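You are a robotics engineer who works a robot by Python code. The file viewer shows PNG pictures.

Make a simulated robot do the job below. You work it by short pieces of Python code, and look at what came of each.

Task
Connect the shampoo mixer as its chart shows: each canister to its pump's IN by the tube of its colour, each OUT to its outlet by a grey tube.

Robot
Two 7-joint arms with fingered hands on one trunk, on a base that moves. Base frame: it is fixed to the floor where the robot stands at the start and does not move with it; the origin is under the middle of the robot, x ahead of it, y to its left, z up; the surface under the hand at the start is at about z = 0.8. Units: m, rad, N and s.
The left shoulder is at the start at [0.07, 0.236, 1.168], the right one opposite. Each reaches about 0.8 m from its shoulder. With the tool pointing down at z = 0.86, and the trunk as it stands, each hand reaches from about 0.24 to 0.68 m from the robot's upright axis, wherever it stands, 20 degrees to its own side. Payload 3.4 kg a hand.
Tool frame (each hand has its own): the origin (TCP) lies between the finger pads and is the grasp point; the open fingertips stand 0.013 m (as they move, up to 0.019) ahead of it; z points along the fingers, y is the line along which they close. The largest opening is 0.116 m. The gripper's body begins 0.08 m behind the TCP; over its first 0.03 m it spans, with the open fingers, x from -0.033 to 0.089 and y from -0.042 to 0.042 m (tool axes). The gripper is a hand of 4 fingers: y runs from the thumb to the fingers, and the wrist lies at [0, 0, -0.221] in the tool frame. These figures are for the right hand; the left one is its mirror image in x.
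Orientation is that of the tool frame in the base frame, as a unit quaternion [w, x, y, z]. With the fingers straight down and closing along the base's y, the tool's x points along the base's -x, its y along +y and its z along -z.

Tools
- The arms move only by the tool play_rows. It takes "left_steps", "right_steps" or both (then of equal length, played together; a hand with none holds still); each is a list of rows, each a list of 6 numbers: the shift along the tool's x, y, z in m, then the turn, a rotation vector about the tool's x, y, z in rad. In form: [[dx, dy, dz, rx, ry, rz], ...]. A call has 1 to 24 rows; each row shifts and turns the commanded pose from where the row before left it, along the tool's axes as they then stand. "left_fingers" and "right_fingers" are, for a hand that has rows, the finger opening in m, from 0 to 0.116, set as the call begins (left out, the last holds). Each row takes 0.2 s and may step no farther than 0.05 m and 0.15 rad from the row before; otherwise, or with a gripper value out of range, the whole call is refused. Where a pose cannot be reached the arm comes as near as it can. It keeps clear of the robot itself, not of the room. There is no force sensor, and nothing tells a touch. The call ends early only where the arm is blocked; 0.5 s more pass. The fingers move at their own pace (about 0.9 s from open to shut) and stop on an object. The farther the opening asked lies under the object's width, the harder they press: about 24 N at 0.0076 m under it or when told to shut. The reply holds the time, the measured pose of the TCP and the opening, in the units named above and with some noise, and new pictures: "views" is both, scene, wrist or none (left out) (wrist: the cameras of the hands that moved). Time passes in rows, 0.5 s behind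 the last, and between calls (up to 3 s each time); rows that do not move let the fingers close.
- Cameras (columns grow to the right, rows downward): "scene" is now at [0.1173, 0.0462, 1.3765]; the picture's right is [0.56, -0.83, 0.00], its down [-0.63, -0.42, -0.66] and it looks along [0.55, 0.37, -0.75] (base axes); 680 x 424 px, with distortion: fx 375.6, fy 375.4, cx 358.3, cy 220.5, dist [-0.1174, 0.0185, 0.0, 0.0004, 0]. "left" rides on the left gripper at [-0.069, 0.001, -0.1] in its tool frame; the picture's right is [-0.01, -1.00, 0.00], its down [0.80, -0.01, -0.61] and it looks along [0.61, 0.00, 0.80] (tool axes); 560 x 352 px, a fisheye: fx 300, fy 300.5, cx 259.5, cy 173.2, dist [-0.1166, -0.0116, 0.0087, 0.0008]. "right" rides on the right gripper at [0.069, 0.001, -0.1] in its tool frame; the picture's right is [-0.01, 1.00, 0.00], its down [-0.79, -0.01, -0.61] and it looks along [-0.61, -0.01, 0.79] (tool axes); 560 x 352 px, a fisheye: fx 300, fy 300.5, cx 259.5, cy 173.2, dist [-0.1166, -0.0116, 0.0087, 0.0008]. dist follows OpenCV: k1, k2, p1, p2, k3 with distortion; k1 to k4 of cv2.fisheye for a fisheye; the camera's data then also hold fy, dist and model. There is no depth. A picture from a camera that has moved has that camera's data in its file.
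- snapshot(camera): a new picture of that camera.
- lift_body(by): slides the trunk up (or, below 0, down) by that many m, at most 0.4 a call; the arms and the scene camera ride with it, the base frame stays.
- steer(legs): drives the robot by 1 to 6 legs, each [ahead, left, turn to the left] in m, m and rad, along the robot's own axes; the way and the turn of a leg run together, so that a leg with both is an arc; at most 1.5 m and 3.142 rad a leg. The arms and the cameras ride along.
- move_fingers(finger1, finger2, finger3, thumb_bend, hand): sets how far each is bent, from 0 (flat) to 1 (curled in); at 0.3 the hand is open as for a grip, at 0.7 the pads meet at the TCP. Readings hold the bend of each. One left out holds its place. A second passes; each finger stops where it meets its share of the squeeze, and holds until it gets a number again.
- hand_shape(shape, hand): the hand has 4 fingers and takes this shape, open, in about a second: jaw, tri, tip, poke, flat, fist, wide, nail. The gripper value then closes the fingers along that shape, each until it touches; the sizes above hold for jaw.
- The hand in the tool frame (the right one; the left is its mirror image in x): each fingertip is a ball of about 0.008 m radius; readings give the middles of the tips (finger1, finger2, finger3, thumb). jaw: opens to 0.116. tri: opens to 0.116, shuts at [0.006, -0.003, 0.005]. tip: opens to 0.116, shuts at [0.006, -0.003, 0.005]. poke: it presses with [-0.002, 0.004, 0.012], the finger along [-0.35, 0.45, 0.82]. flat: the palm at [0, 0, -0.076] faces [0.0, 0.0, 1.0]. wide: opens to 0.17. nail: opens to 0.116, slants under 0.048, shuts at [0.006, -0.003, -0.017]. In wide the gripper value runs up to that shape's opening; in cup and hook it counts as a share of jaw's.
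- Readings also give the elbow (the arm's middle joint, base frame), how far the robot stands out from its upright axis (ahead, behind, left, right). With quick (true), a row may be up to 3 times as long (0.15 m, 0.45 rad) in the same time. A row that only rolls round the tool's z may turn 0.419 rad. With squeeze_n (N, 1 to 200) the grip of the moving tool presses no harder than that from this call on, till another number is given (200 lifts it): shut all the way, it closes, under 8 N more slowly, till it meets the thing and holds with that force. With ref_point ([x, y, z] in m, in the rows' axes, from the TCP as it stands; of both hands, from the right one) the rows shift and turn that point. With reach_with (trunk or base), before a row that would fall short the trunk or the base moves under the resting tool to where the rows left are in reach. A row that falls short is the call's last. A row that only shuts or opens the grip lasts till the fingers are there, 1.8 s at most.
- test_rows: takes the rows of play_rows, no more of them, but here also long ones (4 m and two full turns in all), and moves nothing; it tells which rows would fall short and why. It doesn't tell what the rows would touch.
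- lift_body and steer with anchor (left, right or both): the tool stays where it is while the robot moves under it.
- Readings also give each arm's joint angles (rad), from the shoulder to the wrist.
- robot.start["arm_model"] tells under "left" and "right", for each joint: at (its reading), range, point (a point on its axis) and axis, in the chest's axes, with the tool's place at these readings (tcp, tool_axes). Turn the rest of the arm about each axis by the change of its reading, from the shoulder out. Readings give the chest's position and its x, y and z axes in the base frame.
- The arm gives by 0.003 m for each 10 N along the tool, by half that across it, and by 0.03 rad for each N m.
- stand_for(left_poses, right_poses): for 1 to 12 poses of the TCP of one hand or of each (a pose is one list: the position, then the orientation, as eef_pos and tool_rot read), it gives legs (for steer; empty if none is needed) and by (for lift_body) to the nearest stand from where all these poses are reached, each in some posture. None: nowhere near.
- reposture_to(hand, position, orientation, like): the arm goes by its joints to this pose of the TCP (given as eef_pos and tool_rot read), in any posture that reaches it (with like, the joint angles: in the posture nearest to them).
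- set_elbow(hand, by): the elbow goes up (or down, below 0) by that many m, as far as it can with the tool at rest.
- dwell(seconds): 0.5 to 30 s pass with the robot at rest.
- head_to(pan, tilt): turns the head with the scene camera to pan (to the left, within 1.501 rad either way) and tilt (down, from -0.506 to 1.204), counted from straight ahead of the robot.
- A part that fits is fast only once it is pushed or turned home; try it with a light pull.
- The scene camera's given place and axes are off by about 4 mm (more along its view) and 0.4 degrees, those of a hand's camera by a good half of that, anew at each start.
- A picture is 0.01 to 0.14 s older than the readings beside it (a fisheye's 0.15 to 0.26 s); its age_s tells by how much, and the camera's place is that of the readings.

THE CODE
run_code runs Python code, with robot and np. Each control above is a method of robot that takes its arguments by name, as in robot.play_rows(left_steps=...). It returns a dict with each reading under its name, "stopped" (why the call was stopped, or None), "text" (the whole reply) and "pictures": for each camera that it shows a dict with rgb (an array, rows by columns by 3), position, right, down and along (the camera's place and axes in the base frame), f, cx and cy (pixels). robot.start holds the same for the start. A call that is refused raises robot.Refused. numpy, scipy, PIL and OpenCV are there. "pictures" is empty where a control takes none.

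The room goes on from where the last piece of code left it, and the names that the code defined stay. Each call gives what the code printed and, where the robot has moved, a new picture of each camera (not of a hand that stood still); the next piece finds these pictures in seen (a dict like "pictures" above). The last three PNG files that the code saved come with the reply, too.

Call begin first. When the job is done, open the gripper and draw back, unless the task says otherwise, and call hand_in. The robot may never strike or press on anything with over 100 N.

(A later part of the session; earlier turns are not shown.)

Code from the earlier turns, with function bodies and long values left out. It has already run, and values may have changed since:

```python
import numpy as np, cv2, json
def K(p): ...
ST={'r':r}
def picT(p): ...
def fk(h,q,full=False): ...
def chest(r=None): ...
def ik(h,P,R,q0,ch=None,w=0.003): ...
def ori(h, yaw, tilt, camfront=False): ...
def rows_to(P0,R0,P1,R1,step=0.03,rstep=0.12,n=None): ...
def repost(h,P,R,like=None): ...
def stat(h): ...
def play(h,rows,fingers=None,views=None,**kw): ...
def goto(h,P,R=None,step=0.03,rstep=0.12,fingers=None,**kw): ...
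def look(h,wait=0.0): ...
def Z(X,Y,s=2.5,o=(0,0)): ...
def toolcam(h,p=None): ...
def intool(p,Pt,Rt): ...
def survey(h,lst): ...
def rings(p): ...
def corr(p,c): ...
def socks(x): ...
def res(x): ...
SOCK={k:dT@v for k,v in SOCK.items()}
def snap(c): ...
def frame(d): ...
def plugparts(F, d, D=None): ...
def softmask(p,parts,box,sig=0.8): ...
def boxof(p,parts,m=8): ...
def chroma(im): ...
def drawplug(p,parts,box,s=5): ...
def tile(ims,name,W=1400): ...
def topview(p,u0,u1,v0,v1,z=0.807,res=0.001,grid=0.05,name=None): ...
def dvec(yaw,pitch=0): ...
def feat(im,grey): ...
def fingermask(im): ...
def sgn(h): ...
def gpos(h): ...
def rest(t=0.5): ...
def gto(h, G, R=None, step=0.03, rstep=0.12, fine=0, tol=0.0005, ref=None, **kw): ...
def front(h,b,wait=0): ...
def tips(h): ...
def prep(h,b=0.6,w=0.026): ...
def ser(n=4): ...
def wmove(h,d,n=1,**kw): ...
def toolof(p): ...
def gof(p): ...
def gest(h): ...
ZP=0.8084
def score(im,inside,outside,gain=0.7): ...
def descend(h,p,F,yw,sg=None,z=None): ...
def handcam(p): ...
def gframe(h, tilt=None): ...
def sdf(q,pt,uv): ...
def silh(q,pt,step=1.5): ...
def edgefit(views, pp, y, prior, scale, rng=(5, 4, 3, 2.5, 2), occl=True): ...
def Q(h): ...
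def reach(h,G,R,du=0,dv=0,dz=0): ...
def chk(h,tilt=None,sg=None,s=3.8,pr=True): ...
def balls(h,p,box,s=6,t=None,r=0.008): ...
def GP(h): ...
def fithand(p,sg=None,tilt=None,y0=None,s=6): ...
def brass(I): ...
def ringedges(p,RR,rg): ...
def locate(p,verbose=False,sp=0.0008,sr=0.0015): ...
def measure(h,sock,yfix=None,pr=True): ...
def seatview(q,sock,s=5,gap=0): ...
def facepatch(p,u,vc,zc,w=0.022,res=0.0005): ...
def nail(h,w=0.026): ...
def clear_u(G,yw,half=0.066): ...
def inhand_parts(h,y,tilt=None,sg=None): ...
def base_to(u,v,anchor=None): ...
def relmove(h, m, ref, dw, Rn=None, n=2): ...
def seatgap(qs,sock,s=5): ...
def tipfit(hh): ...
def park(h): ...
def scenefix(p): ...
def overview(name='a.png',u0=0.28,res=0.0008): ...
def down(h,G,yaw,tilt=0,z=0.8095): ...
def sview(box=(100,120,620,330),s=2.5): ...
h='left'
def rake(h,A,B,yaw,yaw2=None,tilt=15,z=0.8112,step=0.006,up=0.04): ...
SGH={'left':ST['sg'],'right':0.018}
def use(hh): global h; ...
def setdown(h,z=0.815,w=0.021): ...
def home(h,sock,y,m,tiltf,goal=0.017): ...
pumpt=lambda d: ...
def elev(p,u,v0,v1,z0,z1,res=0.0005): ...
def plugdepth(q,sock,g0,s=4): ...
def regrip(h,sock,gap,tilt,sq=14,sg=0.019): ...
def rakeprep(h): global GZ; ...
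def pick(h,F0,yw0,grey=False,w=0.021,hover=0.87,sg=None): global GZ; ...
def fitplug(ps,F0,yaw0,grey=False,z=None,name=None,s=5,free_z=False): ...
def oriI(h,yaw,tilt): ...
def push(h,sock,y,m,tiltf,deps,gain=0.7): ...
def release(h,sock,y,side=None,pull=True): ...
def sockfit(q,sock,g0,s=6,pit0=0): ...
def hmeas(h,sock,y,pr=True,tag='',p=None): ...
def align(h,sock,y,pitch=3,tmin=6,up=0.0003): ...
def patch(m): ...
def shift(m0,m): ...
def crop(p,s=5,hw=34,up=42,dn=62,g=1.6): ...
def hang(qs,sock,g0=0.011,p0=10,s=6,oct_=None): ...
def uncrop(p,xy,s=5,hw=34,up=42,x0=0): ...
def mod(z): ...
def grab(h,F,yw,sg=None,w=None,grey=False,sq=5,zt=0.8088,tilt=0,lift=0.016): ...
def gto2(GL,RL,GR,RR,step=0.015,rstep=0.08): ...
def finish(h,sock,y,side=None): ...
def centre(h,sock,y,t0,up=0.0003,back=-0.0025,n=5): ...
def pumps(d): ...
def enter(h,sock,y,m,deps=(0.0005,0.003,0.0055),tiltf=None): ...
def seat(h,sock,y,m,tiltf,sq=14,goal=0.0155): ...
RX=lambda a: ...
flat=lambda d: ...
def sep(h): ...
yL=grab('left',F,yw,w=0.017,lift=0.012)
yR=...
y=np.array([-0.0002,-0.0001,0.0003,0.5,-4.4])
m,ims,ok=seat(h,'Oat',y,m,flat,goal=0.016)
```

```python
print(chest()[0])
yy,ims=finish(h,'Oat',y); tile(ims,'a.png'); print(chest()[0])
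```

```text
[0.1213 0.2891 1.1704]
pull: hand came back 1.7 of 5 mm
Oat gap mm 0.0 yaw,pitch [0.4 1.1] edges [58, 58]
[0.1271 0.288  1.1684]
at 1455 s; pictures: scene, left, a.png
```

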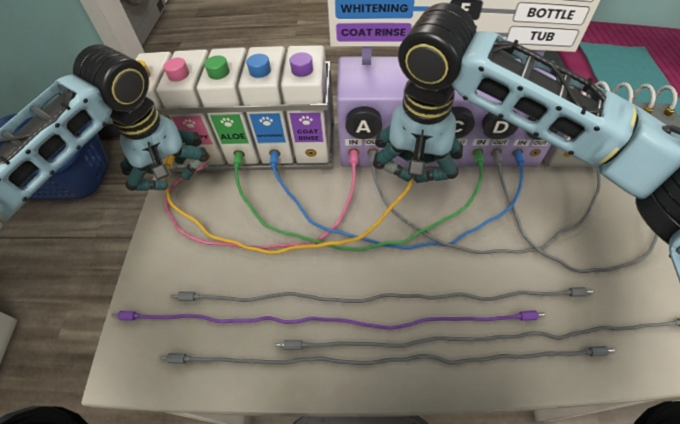

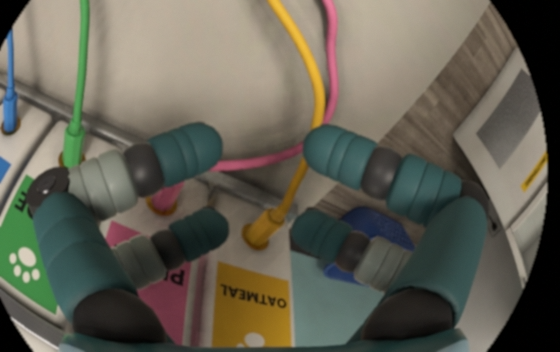

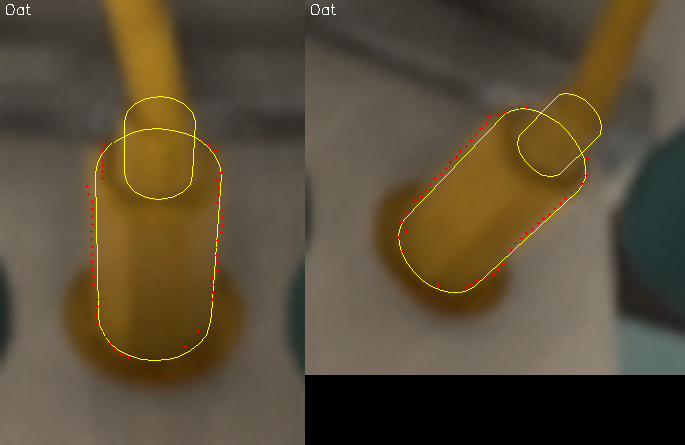

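```python
gto('left',(0.58,0.62,0.96),None)
use('right'); ROLL=10
S=SOCK['Bin']; gto(h,(0.640,S[1],0.86),oriI(h,0,6),step=0.012,rstep=0.06); rest()
fits=[chk(h,0) for i in range(3)]; y=np.median([f[1] for f in fits],0)
def approach(h,sock,y,pitch=3,tmin=6):
    t0=max(tmin,min(9,pitch-y[4])); m=hmeas(h,sock,y,pr=False); Rn=oriI(h,-y[3],t0)
    relmove(h,m,m['tipT'],np.array([-0.022,0,0.001])-m['tip'],Rn); m=hmeas(h,sock,y,pr=False); ims=[m['im']]
    relmove(h,m,m['tipT'],np.array([-0.008,0,0.0003])-m['tip'],Rn)
    m=centre(h,sock,y,t0); return m,ims+[m['im'],crop(m['p'],4)]
m,ims=approach(h,'Bin',y); tile([fits[-1][4]]+ims,'a.png')
```

```text
t 1459.1 plug [-0.2  0.  -0.7] [-0.5 -1.6] sep 26.7 tipz [-18.4 -17.9] tipy [ 13.7 -13. ]
t 1459.1 plug [-0.2  0.  -0.7] [-0.5 -1.7] sep 26.7 tipz [-18.4 -17.9] tipy [ 13.7 -13. ]
t 1459.1 plug [-0.2 -0.  -0.7] [-0.3 -1.6] sep 26.7 tipz [-18.4 -17.9] tipy [ 13.7 -13. ]
a0 depth -3.2 tip [-0.2  0.2] C [ 0.2 -2.2] tilt 5.9 edges 137 sep 26.7
at 1464 s; pictures: scene, right, left, a.png
```

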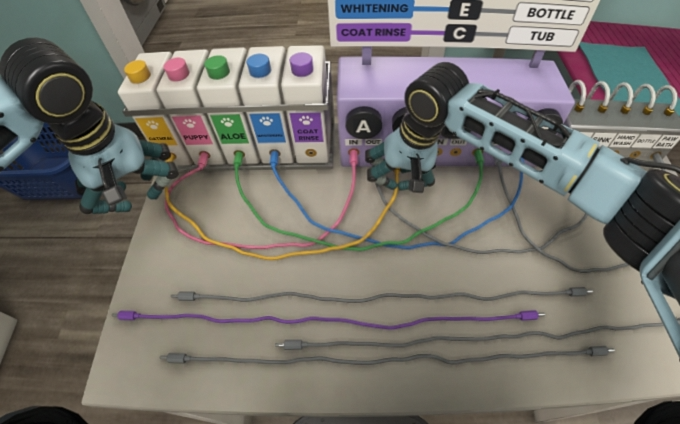

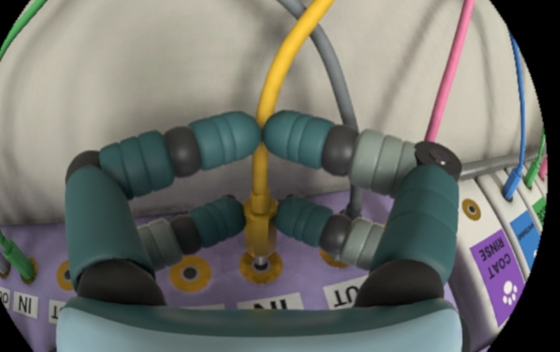

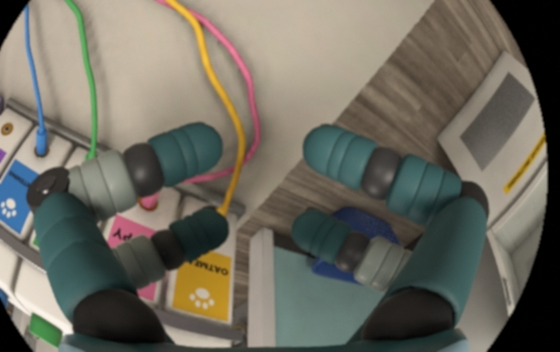

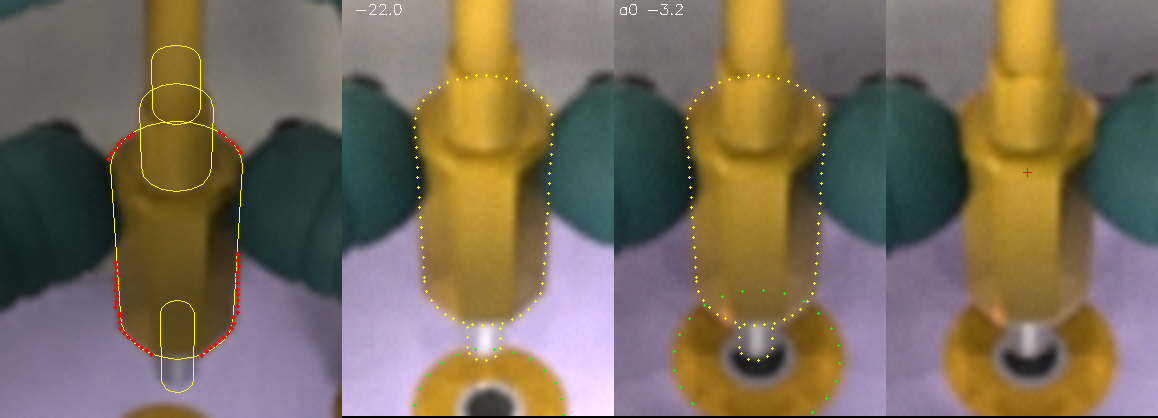

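```python
m,ims,ok=seat(h,'Bin',y,m,pumps); print(ok)
if ok and m['dep']>0.014:
    yy,im2=finish(h,'Bin',y,side=30); ims=ims[-2:]+im2
tile(ims,'a.png')
```

```text
p0 depth 0.5 tip [0.1 0.2] C [ 0.4 -2.3] tilt 6.0 edges 134 sep 26.7
   shift (np.int64(0), np.int64(0), 0.99)
p3 depth 2.4 tip [-0.  0.] C [ 0.6 -2.5] tilt 6.2 edges 131 sep 26.7
   shift (np.int64(0), np.int64(0), 0.95)
p6 depth 5.0 tip [-0.5  0.7] C [-0.1 -1.7] tilt 5.7 edges 129 sep 26.7
   shift (np.int64(0), np.int64(0), 0.93)
sq depth 5.3 tip [-0.5  0.7] C [-0.2 -1.6] tilt 5.7 edges 127 sep 24.2
p8 depth 6.8 tip [-1.3  3.1] C [-0.7 -1.1] tilt 8.9 edges 125 sep 24.2
   shift (np.int64(0), np.int64(1), 0.9)
p10 depth 8.5 tip [-0.8  5.1] C [ 0.3 -0.5] tilt 11.5 edges 120 sep 24.2
   shift (np.int64(0), np.int64(2), 0.89)
p12 depth 11.9 tip [-0.9  6.8] C [ 0.3 -0.2] tilt 13.9 edges 116 sep 24.2
p14 depth 12.9 tip [-1.4  7.9] C [ 0.1 -0.6] tilt 16.6 edges 114 sep 24.2
p17 depth 15.3 tip [-1.5 10.5] C [0.3 0.6] tilt 19.2 edges 104 sep 24.2
p18 depth 16.6 tip [-1.7 11.3] C [0.2 0.7] tilt 20.5 edges 102 sep 24.2
   shift (np.int64(0), np.int64(3), 0.77)
True
pull: hand came back -0.5 of 5 mm
Bin gap mm 0.6 yaw,pitch [ 1.3 -1.4] edges [62, 57]
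at 1487 s; pictures: scene, right, a.png
```

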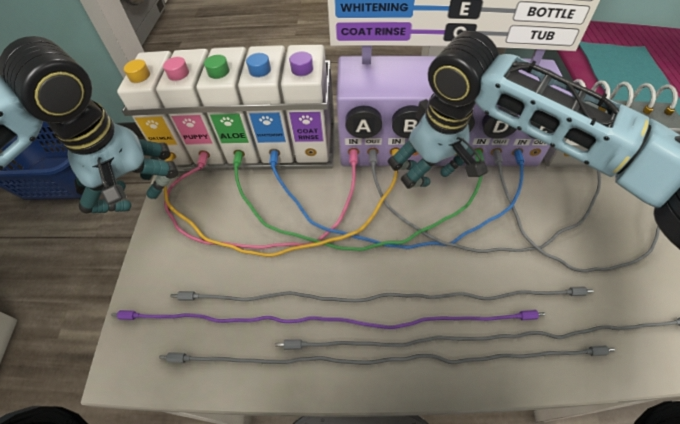

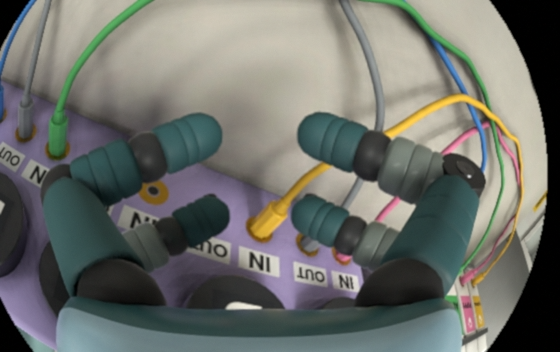

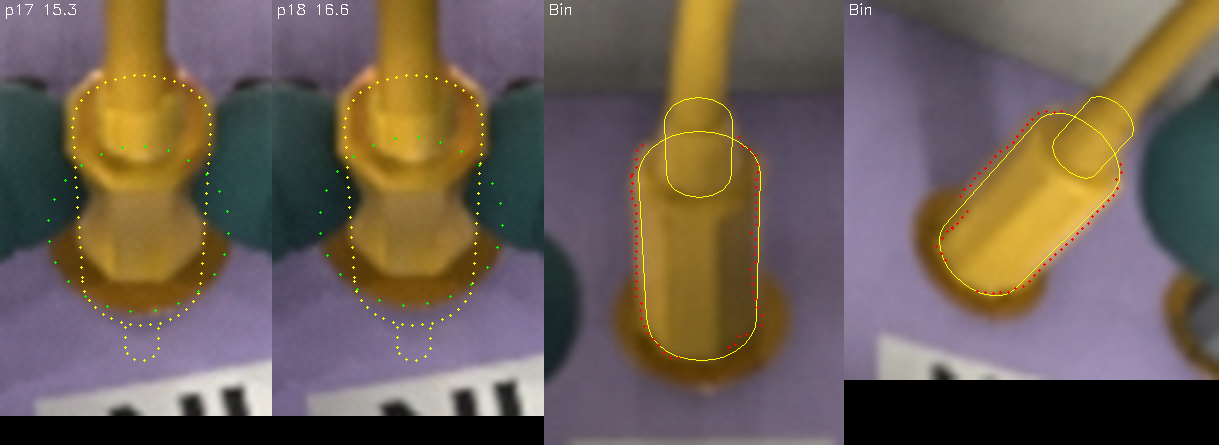

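```python
ROLL=0
gto2((0.56,0.60,0.96),ori('left',60,0),(0.58,0.05,0.96),ori('right',-40,0),step=0.03,rstep=0.1)
base_to(0.07,0.25); rest()
def pickboth(FL,ywL,FR,ywR,grey,wL=0.018,wR=0.018,sgL=None,sgR=None):
    global yL,yR
    F,yw=pick('left',np.r_[FL,ZP],ywL,grey=grey,w=wL); pkL=ST['pk']
    if np.hypot(*(F[:2]-FL))>0.012 or abs(yw-ywL)>10: print('check left fit'); return False
    yL=grab('left',F,yw,lift=0.012,grey=grey,sg=sgL); gL=ST['gr']
    if not(sep('left')>24.8 and abs(yL[3])<5): tile(pkL+gL,'a.png'); print('poor left grip'); return False
    F,yw=pick('right',np.r_[FR,ZP],ywR,grey=grey,w=wR); pk=ST['pk']
    if np.hypot(*(F[:2]-FR))>0.012 or abs(yw-ywR)>10: print('check right fit'); return False
    yR=grab('right',F,yw,grey=grey,sg=sgR); tile(pkL[1:]+gL+pk[1:]+ST['gr'],'a.png'); return True
pickboth(np.array([0.460,0.582]),91,np.array([0.460,-0.081]),-90,True,sgL=0.020,sgR=0.020)
```

```text
base [0.0705 0.2487 1.1706] 0.0
plug [0.4574 0.5818 0.8084] 90.3 max u 0.537 half 0.0164
down at [0.4578 0.5611 0.8078] plug [0.458  0.5792 0.8084] 90.0 hand yaw 90.8 sg 0.0168 lat -0.0001
sep on table 26.1
t 1505.8 plug [-0.1  0.1  0.5] [-1.   1.4] sep 26.1 tipz [-18.7 -18.2] tipy [ 13.  -13.1]
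plug [ 0.4583 -0.0812  0.8084] -90.0 max u 0.537 half 0.0172
down at [ 0.4591 -0.0595  0.8089] plug [ 0.4578 -0.0793  0.8084] -89.9 hand yaw -90.4 sg 0.02 lat 0.0004
sep on table 26.8
t 1519.2 plug [-0.3  0.1 -0.7] [-1.   0.5] sep 26.8 tipz [-18.1 -17.4] tipy [ 13.3 -13.5]
at 1519 s; pictures: scene, right, left, a.png
```

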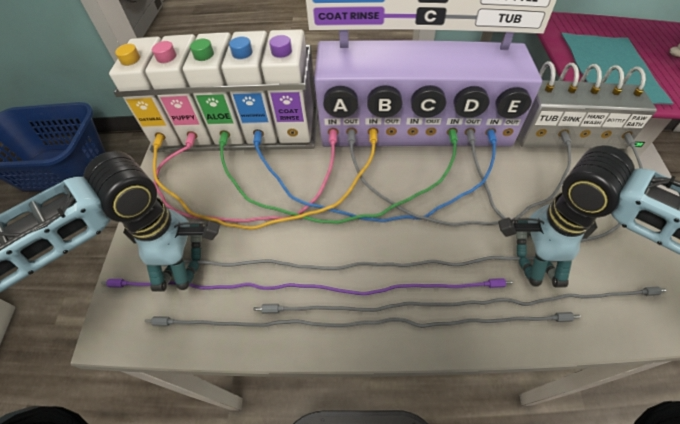

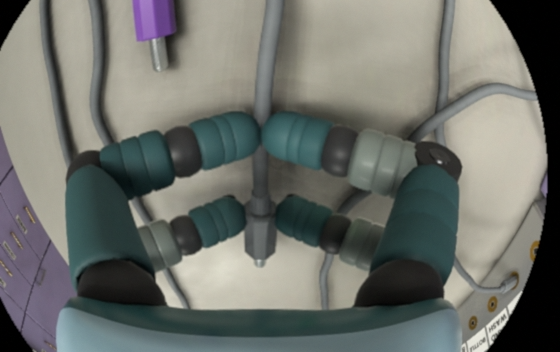

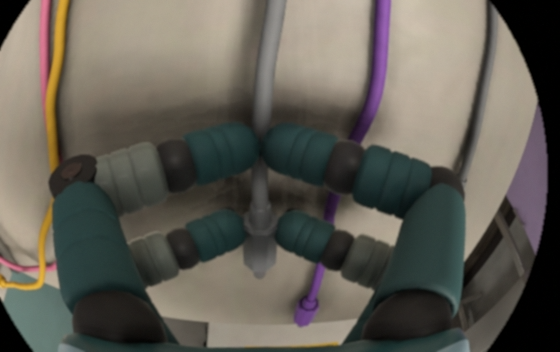

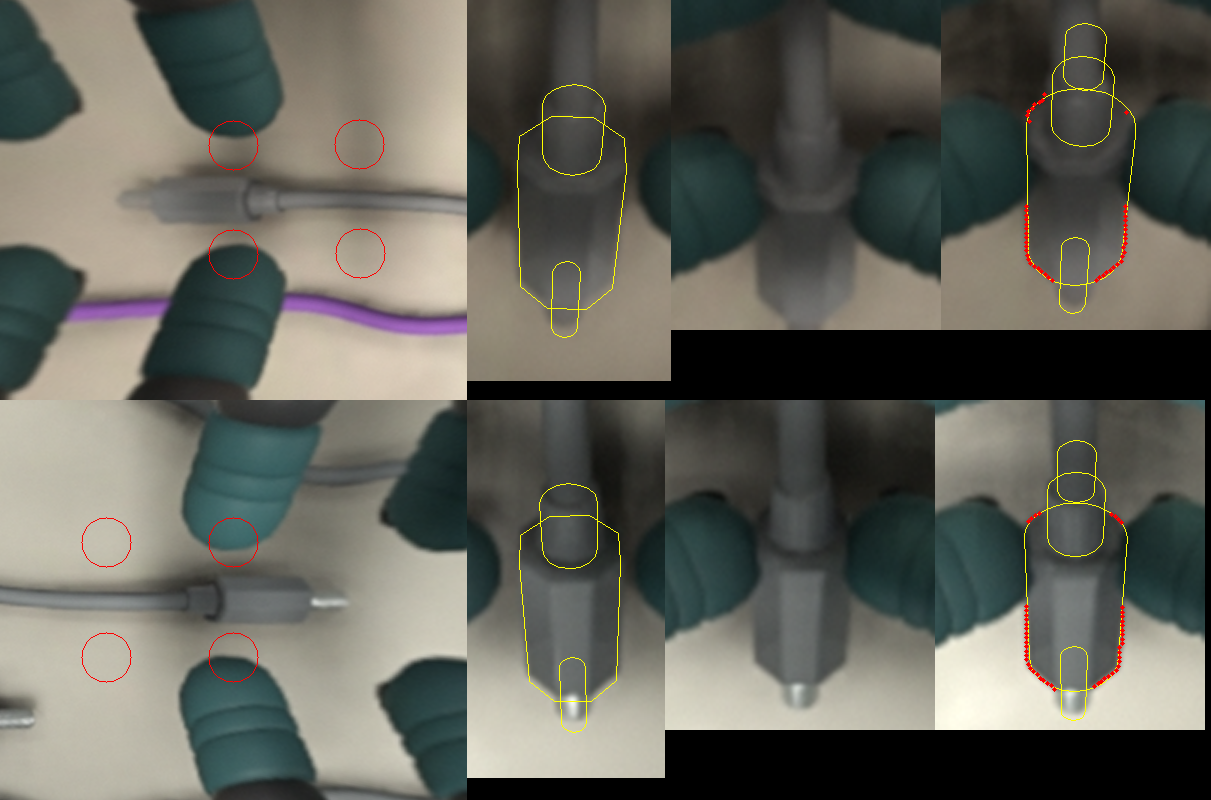

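```python
SGH['left']=0.0185
gto2((0.46,0.552,0.95),ori('left',82,0),(0.46,-0.05,0.95),ori('right',-82,0),step=0.015)
gto2((0.47,0.50,0.98),ori('left',62,0),(0.47,-0.05,0.98),ori('right',-62,0),step=0.02)
base_to(0.125,0.11); rest()
gto2((0.62,0.21,0.94),ori('left',12,3),(0.63,-0.21,0.93),ori('right',-12,3),step=0.015); rest()
print(reach('right',(0.711,SOCK['Hand'][1],0.845),ori('right',0,5)), reach('left',(0.711,SOCK['Bout'][1],0.845),RX(16)@ori('left',0,20)))
use('right'); ROLL=0
gto(h,(0.640,SOCK['Hand'][1],0.86),oriI(h,0,6),step=0.012,rstep=0.06); rest()
fits=[chk(h,0) for i in range(3)]; y=np.median([f[1] for f in fits],0)
m,ims=approach(h,'Hand',y); tile([fits[-1][4]]+ims,'a.png')
```

```text
base [0.1299 0.1112 1.1707] -0.002
(array([ 1.08,  0.82, -1.18,  1.27,  1.21, -1.41, -1.17]), np.float64(0.0001), array([ 0.38, -0.31,  1.08])) (array([ 1.22,  0.24, -1.54,  1.29,  0.82, -1.5 , -0.5 ]), np.float64(0.0001), array([0.45, 0.38, 1.08]))
t 1535.4 plug [-0.3  0.  -0.7] [-0.5 -1.4] sep 26.8 tipz [-18.1 -17.4] tipy [ 13.3 -13.5]
t 1535.4 plug [-0.3  0.  -0.7] [-0.5 -1.3] sep 26.8 tipz [-18.1 -17.4] tipy [ 13.3 -13.5]
t 1535.4 plug [-0.3 -0.  -0.6] [-0.3 -1.4] sep 26.8 tipz [-18.1 -17.4] tipy [ 13.3 -13.5]
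a0 depth -4.0 tip [ 0.8 -0.8] C [ 0.7 -3.2] tilt 5.4 edges 100 sep 26.8
a1 depth -0.4 tip [-0.7  0.8] C [-0.9 -1.7] tilt 5.5 edges 89 sep 26.8
a2 depth -3.4 tip [ 0.4 -0.4] C [ 0.3 -2.8] tilt 5.5 edges 99 sep 26.8
a3 depth -3.2 tip [-0.4  0.8] C [-0.5 -1.7] tilt 5.5 edges 96 sep 26.8
a4 depth -2.1 tip [0.  0.8] C [-0.1 -1.7] tilt 5.6 edges 93 sep 26.8
at 1544 s; pictures: scene, right, left, a.png
```

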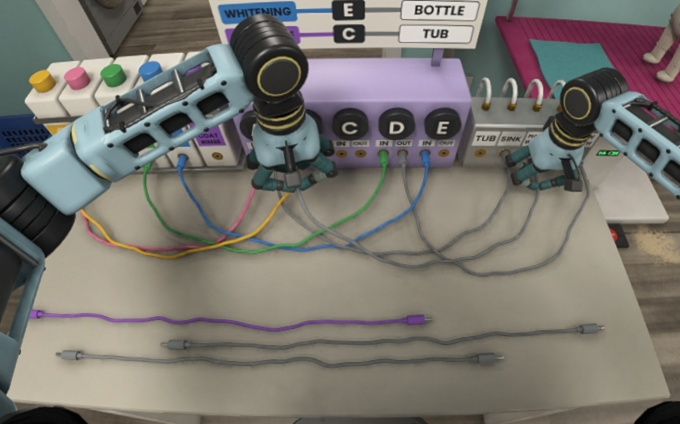

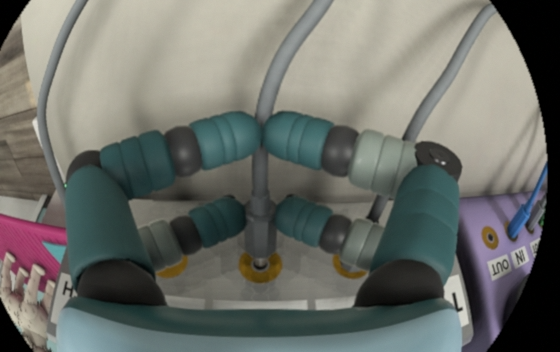

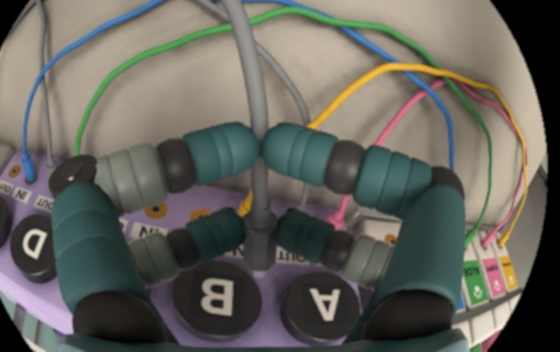

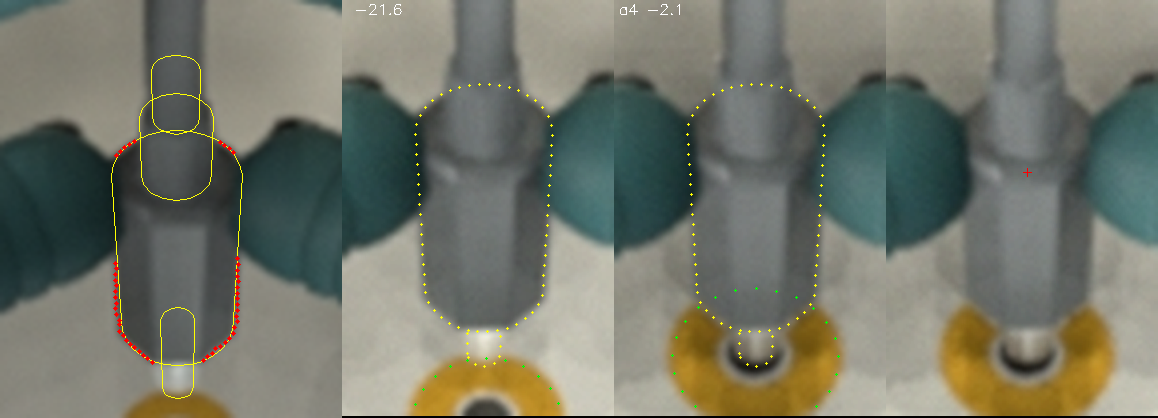

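```python
m,ims,ok=seat(h,'Hand',y,m,flat); print(ok)
if ok and m['dep']>0.014:
    yy,im2=finish(h,'Hand',y); ims=ims[-2:]+im2
tile(ims,'a.png')
```

```text
p0 depth 0.3 tip [0.9 0.5] C [ 1.1 -2.3] tilt 6.1 edges 88 sep 26.8
   shift (np.int64(0), np.int64(0), 0.97)
p3 depth 2.8 tip [-0.   0.4] C [-0.1 -2.4] tilt 6.1 edges 82 sep 26.8
   shift (np.int64(0), np.int64(0), 0.95)
p6 depth 5.0 tip [-0.5  0.5] C [-0.7 -2.4] tilt 6.2 edges 74 sep 26.8
   shift (np.int64(0), np.int64(-1), 0.94)
sq depth 5.0 tip [-0.5  0.3] C [-0.7 -2.6] tilt 6.2 edges 71 sep 24.4
p8 depth 7.8 tip [-0.3  1.5] C [-0.1 -0.8] tilt 5.2 edges 61 sep 24.4
   shift (np.int64(0), np.int64(1), 0.96)
p10 depth 9.0 tip [-0.9  2.5] C [-0.7 -0.1] tilt 5.6 edges 61 sep 24.4
   shift (np.int64(0), np.int64(1), 0.93)
p12 depth 10.3 tip [-0.2  1.9] C [-0.3 -0.7] tilt 5.8 edges 61 sep 24.4
p14 depth 14.6 tip [0.2 2.3] C [ 0.1 -0.1] tilt 5.4 edges 57 sep 24.4
p17 depth 15.0 tip [0.1 2.3] C [ 0.  -0.2] tilt 5.5 edges 57 sep 24.4
p18 depth 16.3 tip [-0.1  2. ] C [ 0.2 -0.5] tilt 5.6 edges 56 sep 24.4
   shift (np.int64(0), np.int64(-1), 0.82)
True
pull: hand came back -0.1 of 5 mm
Hand gap mm -0.4 yaw,pitch [-1.4  1.6] edges [51, 55]
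at 1569 s; pictures: scene, right, a.png
```

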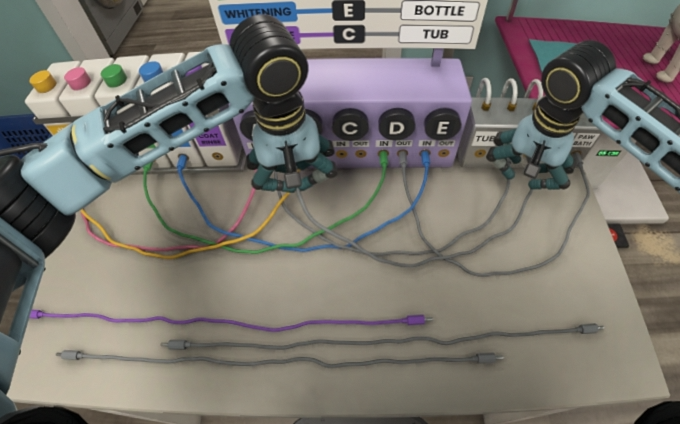

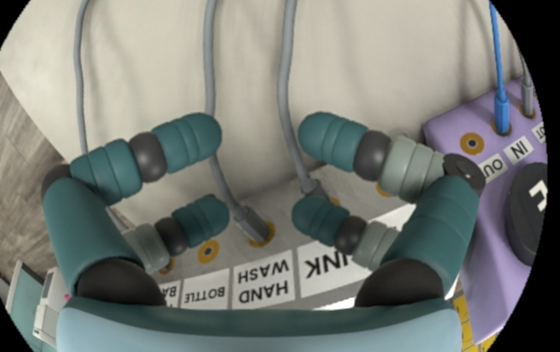

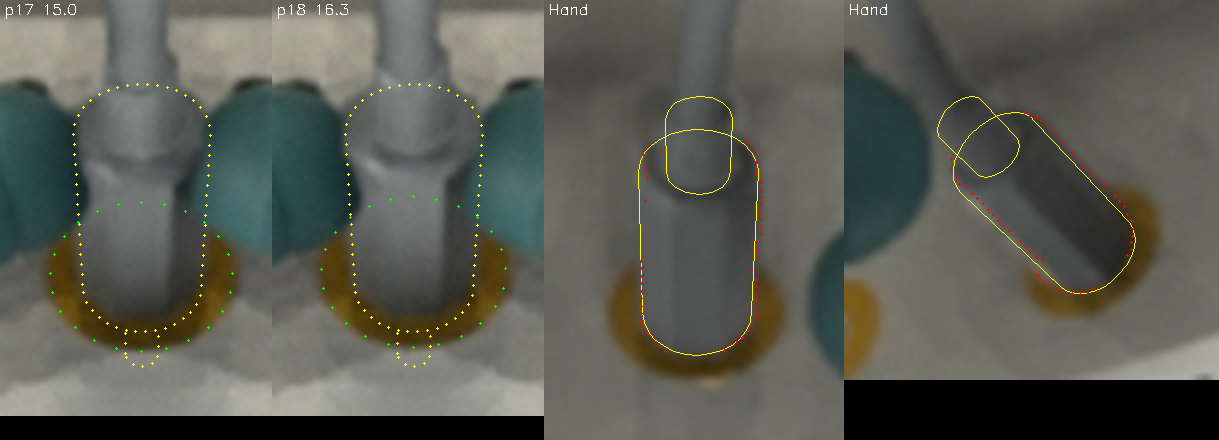

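```python
gto('right',(0.58,-0.22,0.96),None)
use('left'); ROLL=16
gto(h,(0.636,SOCK['Bout'][1],0.862),oriI(h,0,6),step=0.012,rstep=0.06); rest()
fits=[chk(h,0) for i in range(3)]; y=np.median([f[1] for f in fits],0)
m,ims=approach(h,'Bout',y); tile([fits[-1][4]]+ims,'a.png')
```

```text
t 1572.8 plug [-0.2 -0.2 -0.1] [ 0.2 -0.8] sep 26.1 tipz [-18.7 -18.2] tipy [ 13.  -13.1]
t 1572.8 plug [-0.2 -0.2 -0. ] [ 0.2 -1.3] sep 26.1 tipz [-18.7 -18.2] tipy [ 13.  -13.1]
t 1572.8 plug [-0.2 -0.2 -0. ] [ 0.3 -1. ] sep 26.1 tipz [-18.7 -18.2] tipy [ 13.  -13.1]
a0 depth -3.2 tip [-1.1 -0.2] C [-0.4 -3. ] tilt 6.1 edges 137 sep 26.1
a1 depth -3.1 tip [0.1 0.1] C [ 0.9 -2.7] tilt 6.0 edges 132 sep 26.1
at 1579 s; pictures: scene, right, left, a.png
```

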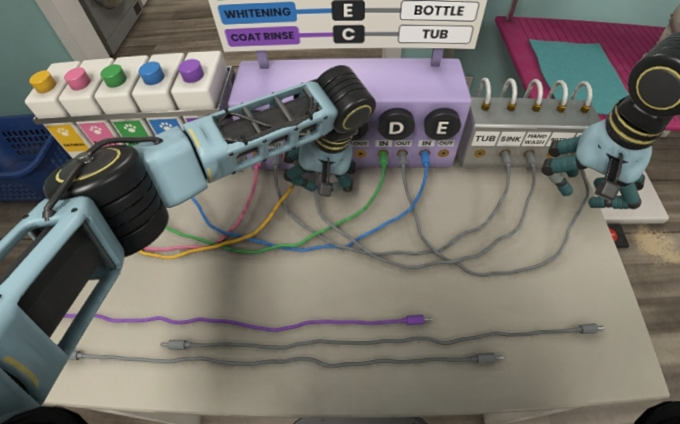

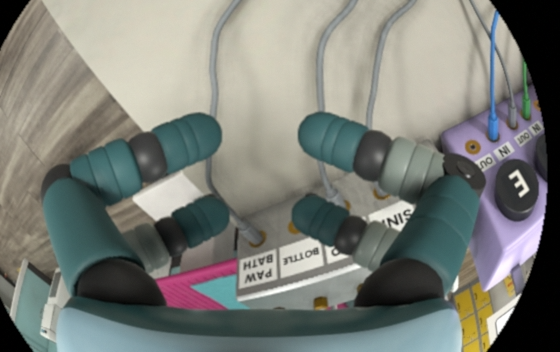

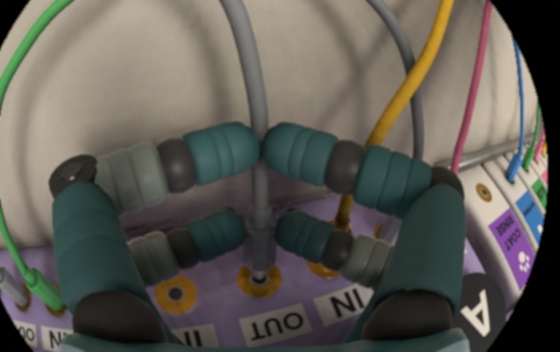

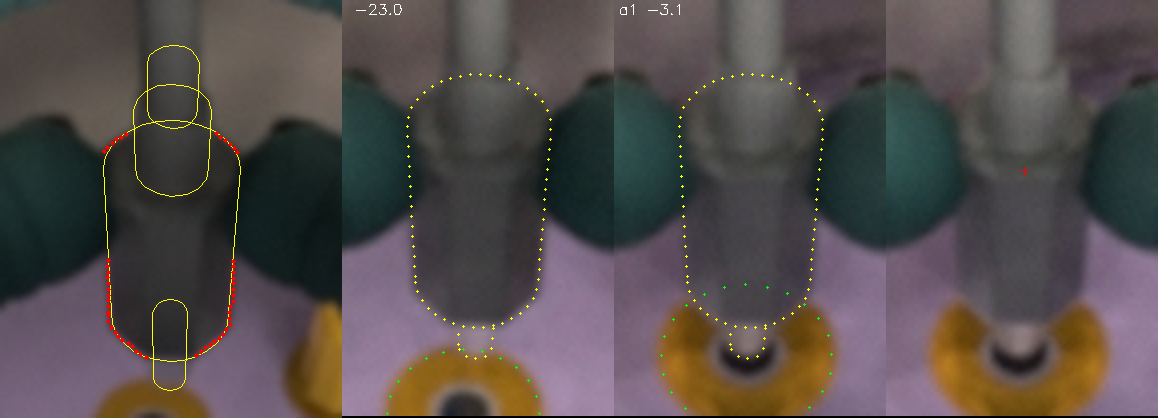

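```python
m,ims,ok=seat(h,'Bout',y,m,pumps); print(ok)
if ok and m['dep']>0.014:
    yy,im2=finish(h,'Bout',y,side=-30); ims=ims[-2:]+im2
tile(ims,'a.png')
```

```text
p0 depth 1.0 tip [-0.1  0.3] C [ 0.7 -2.5] tilt 6.0 edges 125 sep 26.1
   shift (np.int64(0), np.int64(0), 0.96)
p3 depth 1.9 tip [0.5 0.2] C [ 1.3 -2.6] tilt 6.0 edges 122 sep 26.1
   shift (np.int64(0), np.int64(0), 0.96)
p6 depth 4.1 tip [0.4 1. ] C [ 1.2 -1.8] tilt 6.0 edges 119 sep 26.1
   shift (np.int64(0), np.int64(0), 0.95)
sq depth 4.3 tip [0.4 0.9] C [ 1.2 -1.9] tilt 6.1 edges 121 sep 23.3
p8 depth 6.8 tip [-0.4  3. ] C [ 1.  -1.5] tilt 9.2 edges 114 sep 23.3
   shift (np.int64(0), np.int64(1), 0.89)
p10 depth 9.0 tip [-2.   5.3] C [-0.2 -0.6] tilt 11.9 edges 102 sep 23.3
   shift (np.int64(1), np.int64(-14), 0.7)
SLIP
False
at 1586 s; pictures: scene, left, a.png
```

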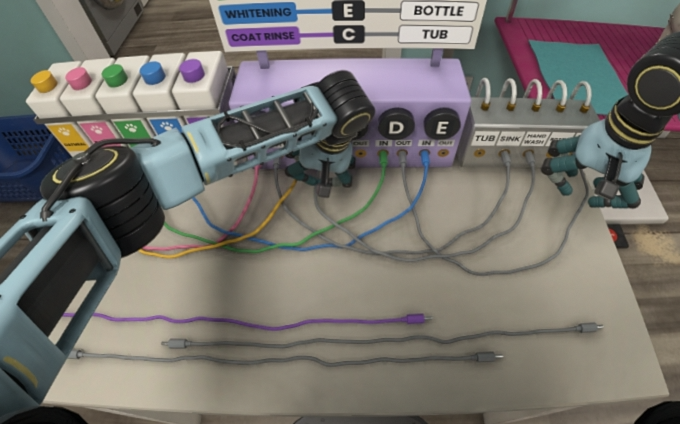

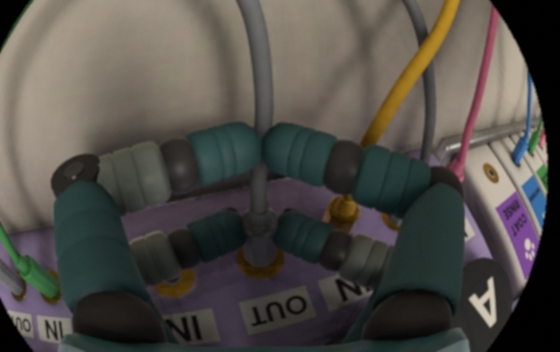

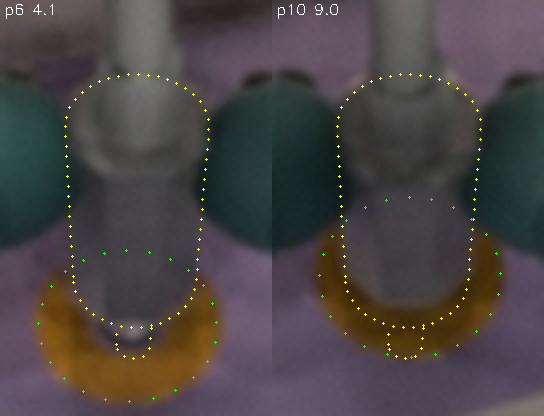

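```python
m,ims=home(h,'Bout',y,m,pumps,goal=0.0155)
if m['dep']>0.014:
    yy,im2=finish(h,'Bout',y,side=-30); ims=ims[-3:]+im2
tile(ims,'a.png')
```

```text
p12 depth 12.1 tip [-2.   7.1] C [-0.1 -0.3] tilt 14.5 edges 98 sep 23.3
p14 depth 14.1 tip [-2.8  8.6] C [-0.2  0.1] tilt 16.8 edges 95 sep 23.3
p17 depth 15.3 tip [-3.3 10.3] C [-0.4  0.2] tilt 19.6 edges 88 sep 23.3
p18 depth 16.5 tip [-3.4 10.7] C [-0.3  0. ] tilt 20.6 edges 90 sep 23.3
pull: hand came back -1.2 of 5 mm
Bout gap mm -0.5 yaw,pitch [ 0.1 -0.6] edges [52, 52]
at 1602 s; pictures: scene, left, a.png
```

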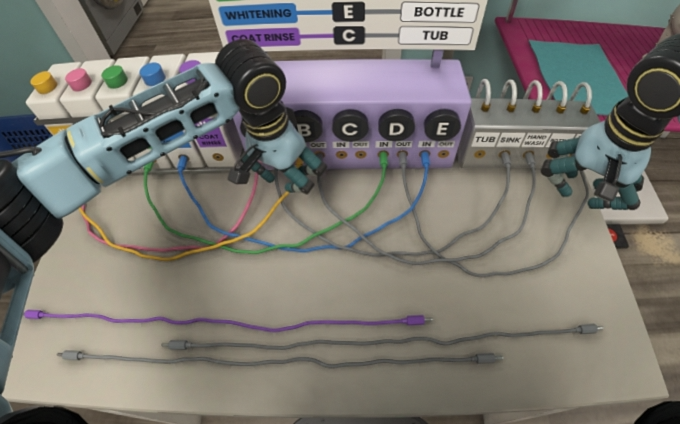

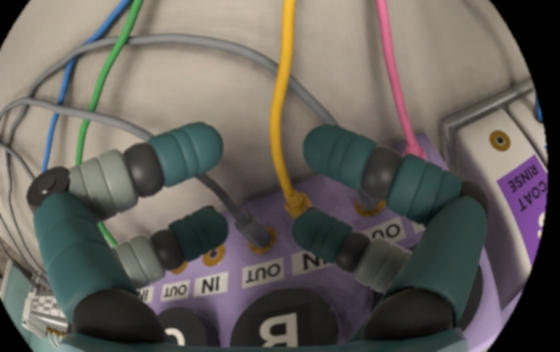

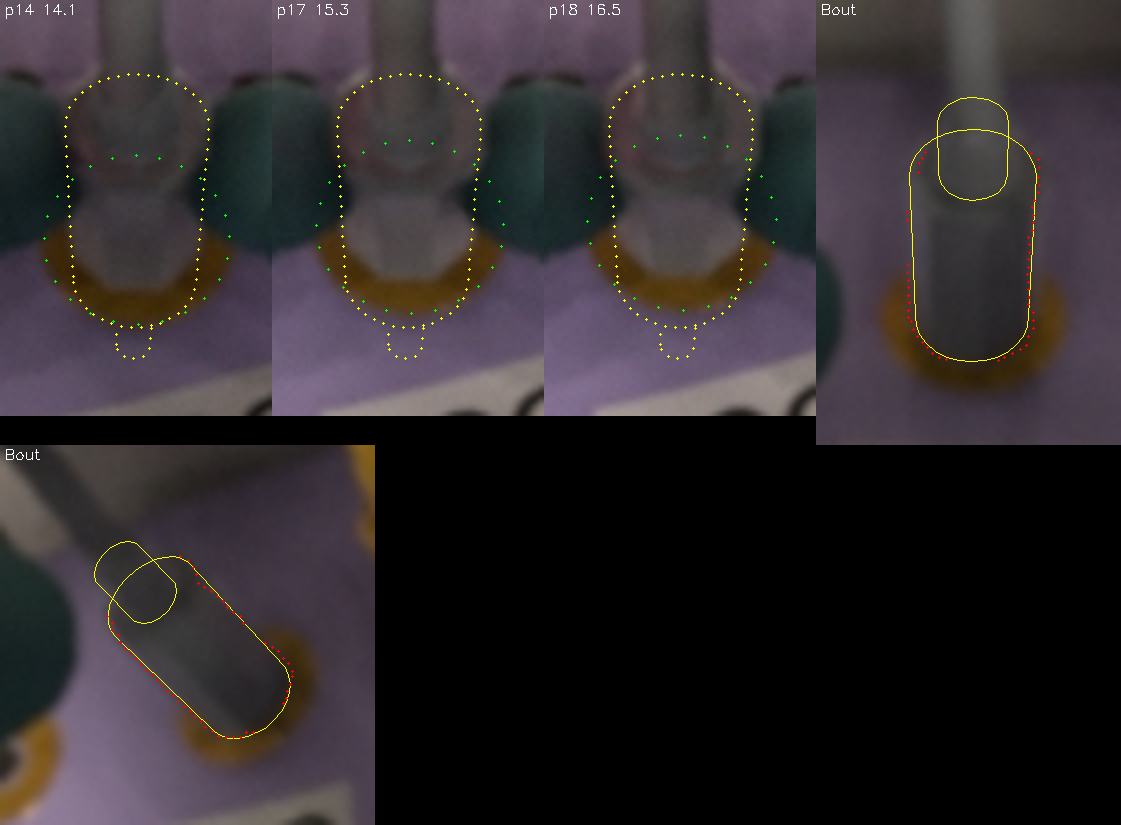

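```python
ROLL=0
gto2((0.56,0.33,0.96),ori('left',50,0),(0.56,-0.22,0.96),ori('right',-60,0),step=0.03,rstep=0.1)
base_to(0.02,0.08); rest()
pickboth(np.array([0.384,0.401]),90,np.array([0.398,-0.257]),-89,True,wL=0.017,sgL=0.020,sgR=0.020)
```

```text
base [0.0242 0.0796 1.1705] -0.004
plug [0.3824 0.4018 0.8084] 91.3 max u 0.463 half 0.0168
down at [0.3823 0.3809 0.8106] plug [0.3822 0.4026 0.8084] 91.2 hand yaw 92.3 sg 0.021 lat 0.0001
sep on table 27.4
t 1624.1 plug [-0.1  0.8 -3.4] [-3.7  1.5] sep 24.7 tipz [-18.3 -17.5] tipy [ 11.3 -13.4]
poor left grip
at 1624 s; pictures: scene, right, left, a.png
```

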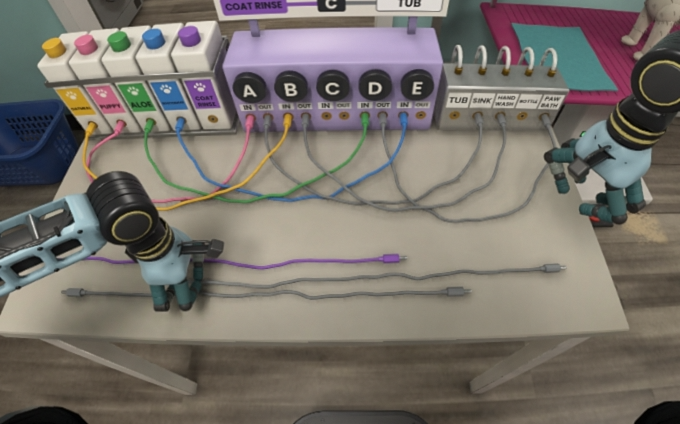

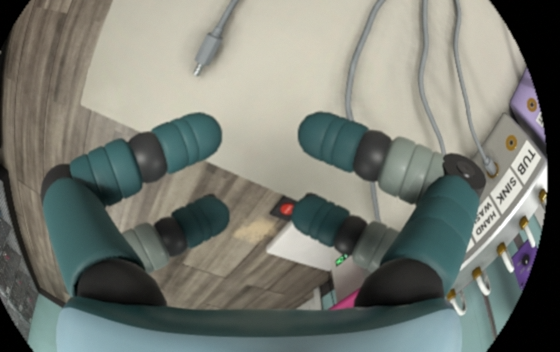

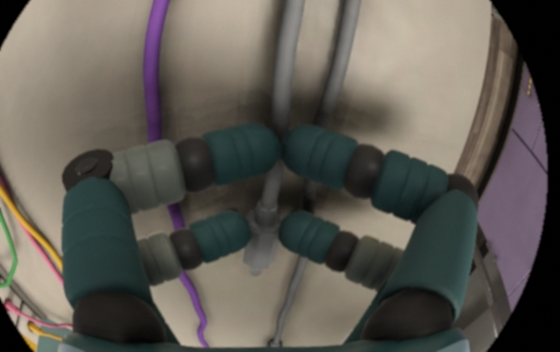

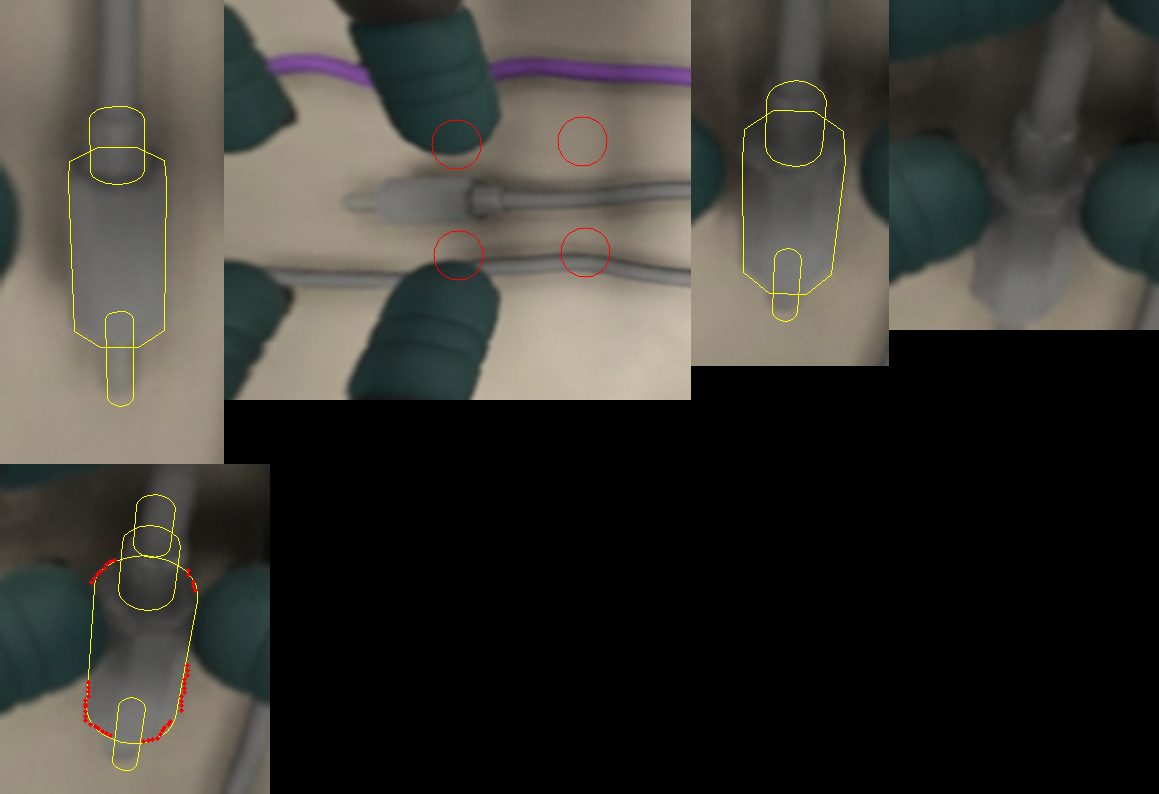

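```python
wmove(h,(0.011,0,0),2); rest(); setdown(h,z=0.8125,w=0.021)
F,yw=pick('left',np.array([0.393,0.403,ZP]),88,grey=True,w=0.018)
```

```text
plug [0.3925 0.4025 0.8084] 87.1 max u 0.470 half 0.0170
at 1635 s; pictures: scene, left, a.png
```

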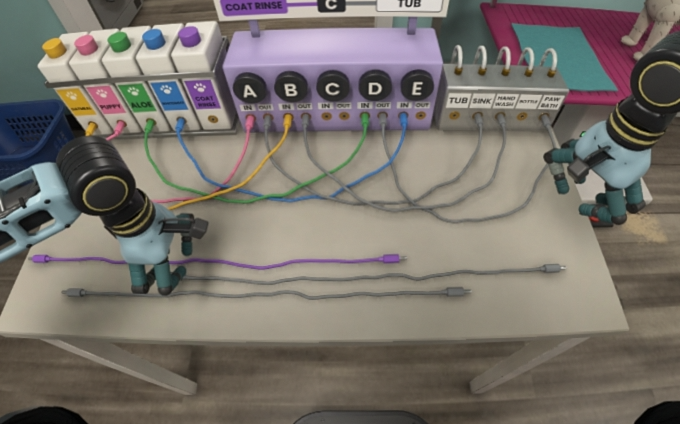

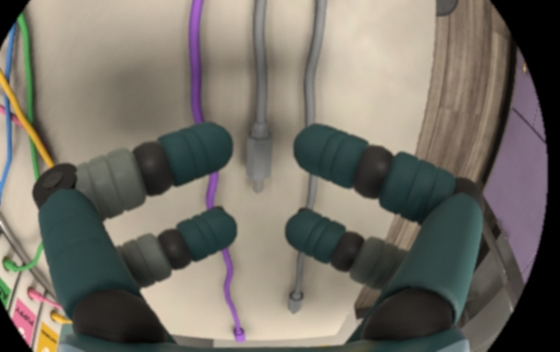

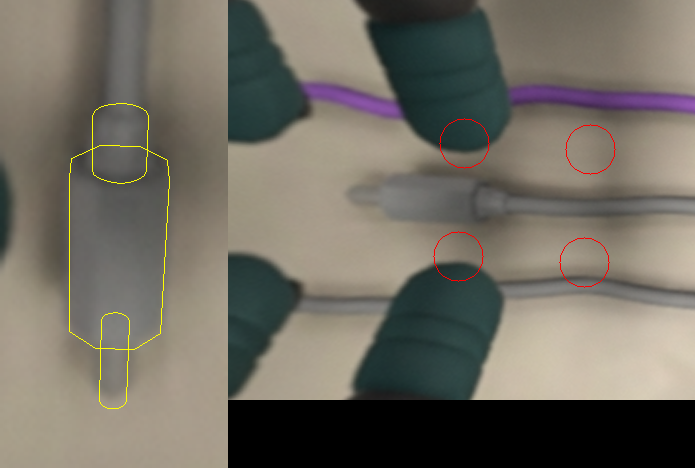

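```python
yL=grab('left',F,yw,w=0.016,lift=0.012,grey=True,sg=0.0195)
```

```text
down at [0.3925 0.3834 0.809 ] plug [0.3926 0.4025 0.8084] 86.7 hand yaw 87.3 sg 0.0187 lat 0.0007
sep on table 25.6
t 1643.5 plug [-0.1  1.1  0.5] [-3.1 -7.6] sep 25.6 tipz [-18.7 -17.9] tipy [ 12.9 -12.7]
at 1644 s; pictures: scene, left, a.png
```

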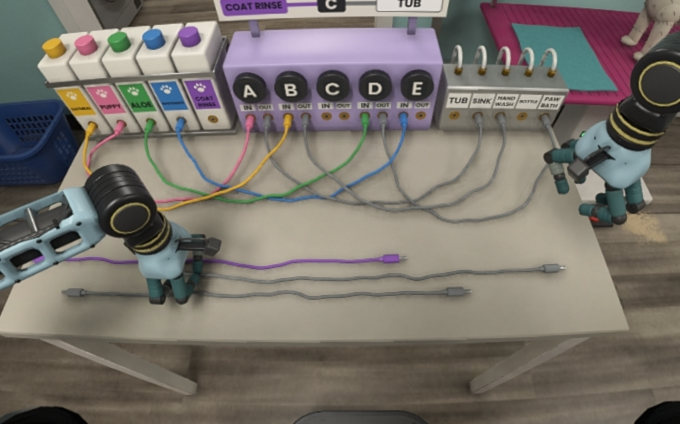

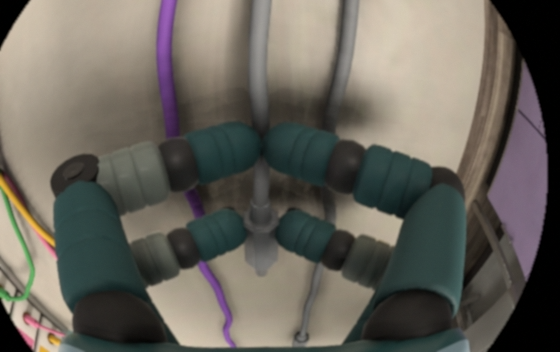

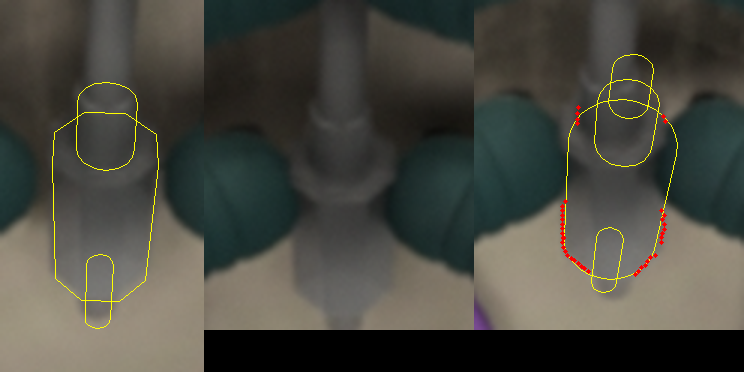

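```python
F,yw=pick('right',np.array([0.398,-0.257,ZP]),-89,grey=True,w=0.019); pk=ST['pk']
if np.hypot(F[0]-0.398,F[1]+0.257)<0.012:
    yR=grab('right',F,yw,grey=True,sg=0.0195); tile(pk+ST['gr'],'a.png')
```

```text
plug [ 0.3998 -0.2575  0.8084] -89.0 max u 0.478 half 0.0172
down at [ 0.4002 -0.2377  0.8092] plug [ 0.3994 -0.2576  0.8084] -89.3 hand yaw -89.0 sg 0.019 lat -0.0003
sep on table 26.4
t 1658.1 plug [-0.3  0.  -0.8] [-1.5  1.3] sep 26.4 tipz [-18.1 -17.9] tipy [ 12.9 -13.5]
at 1658 s; pictures: scene, right, a.png
```

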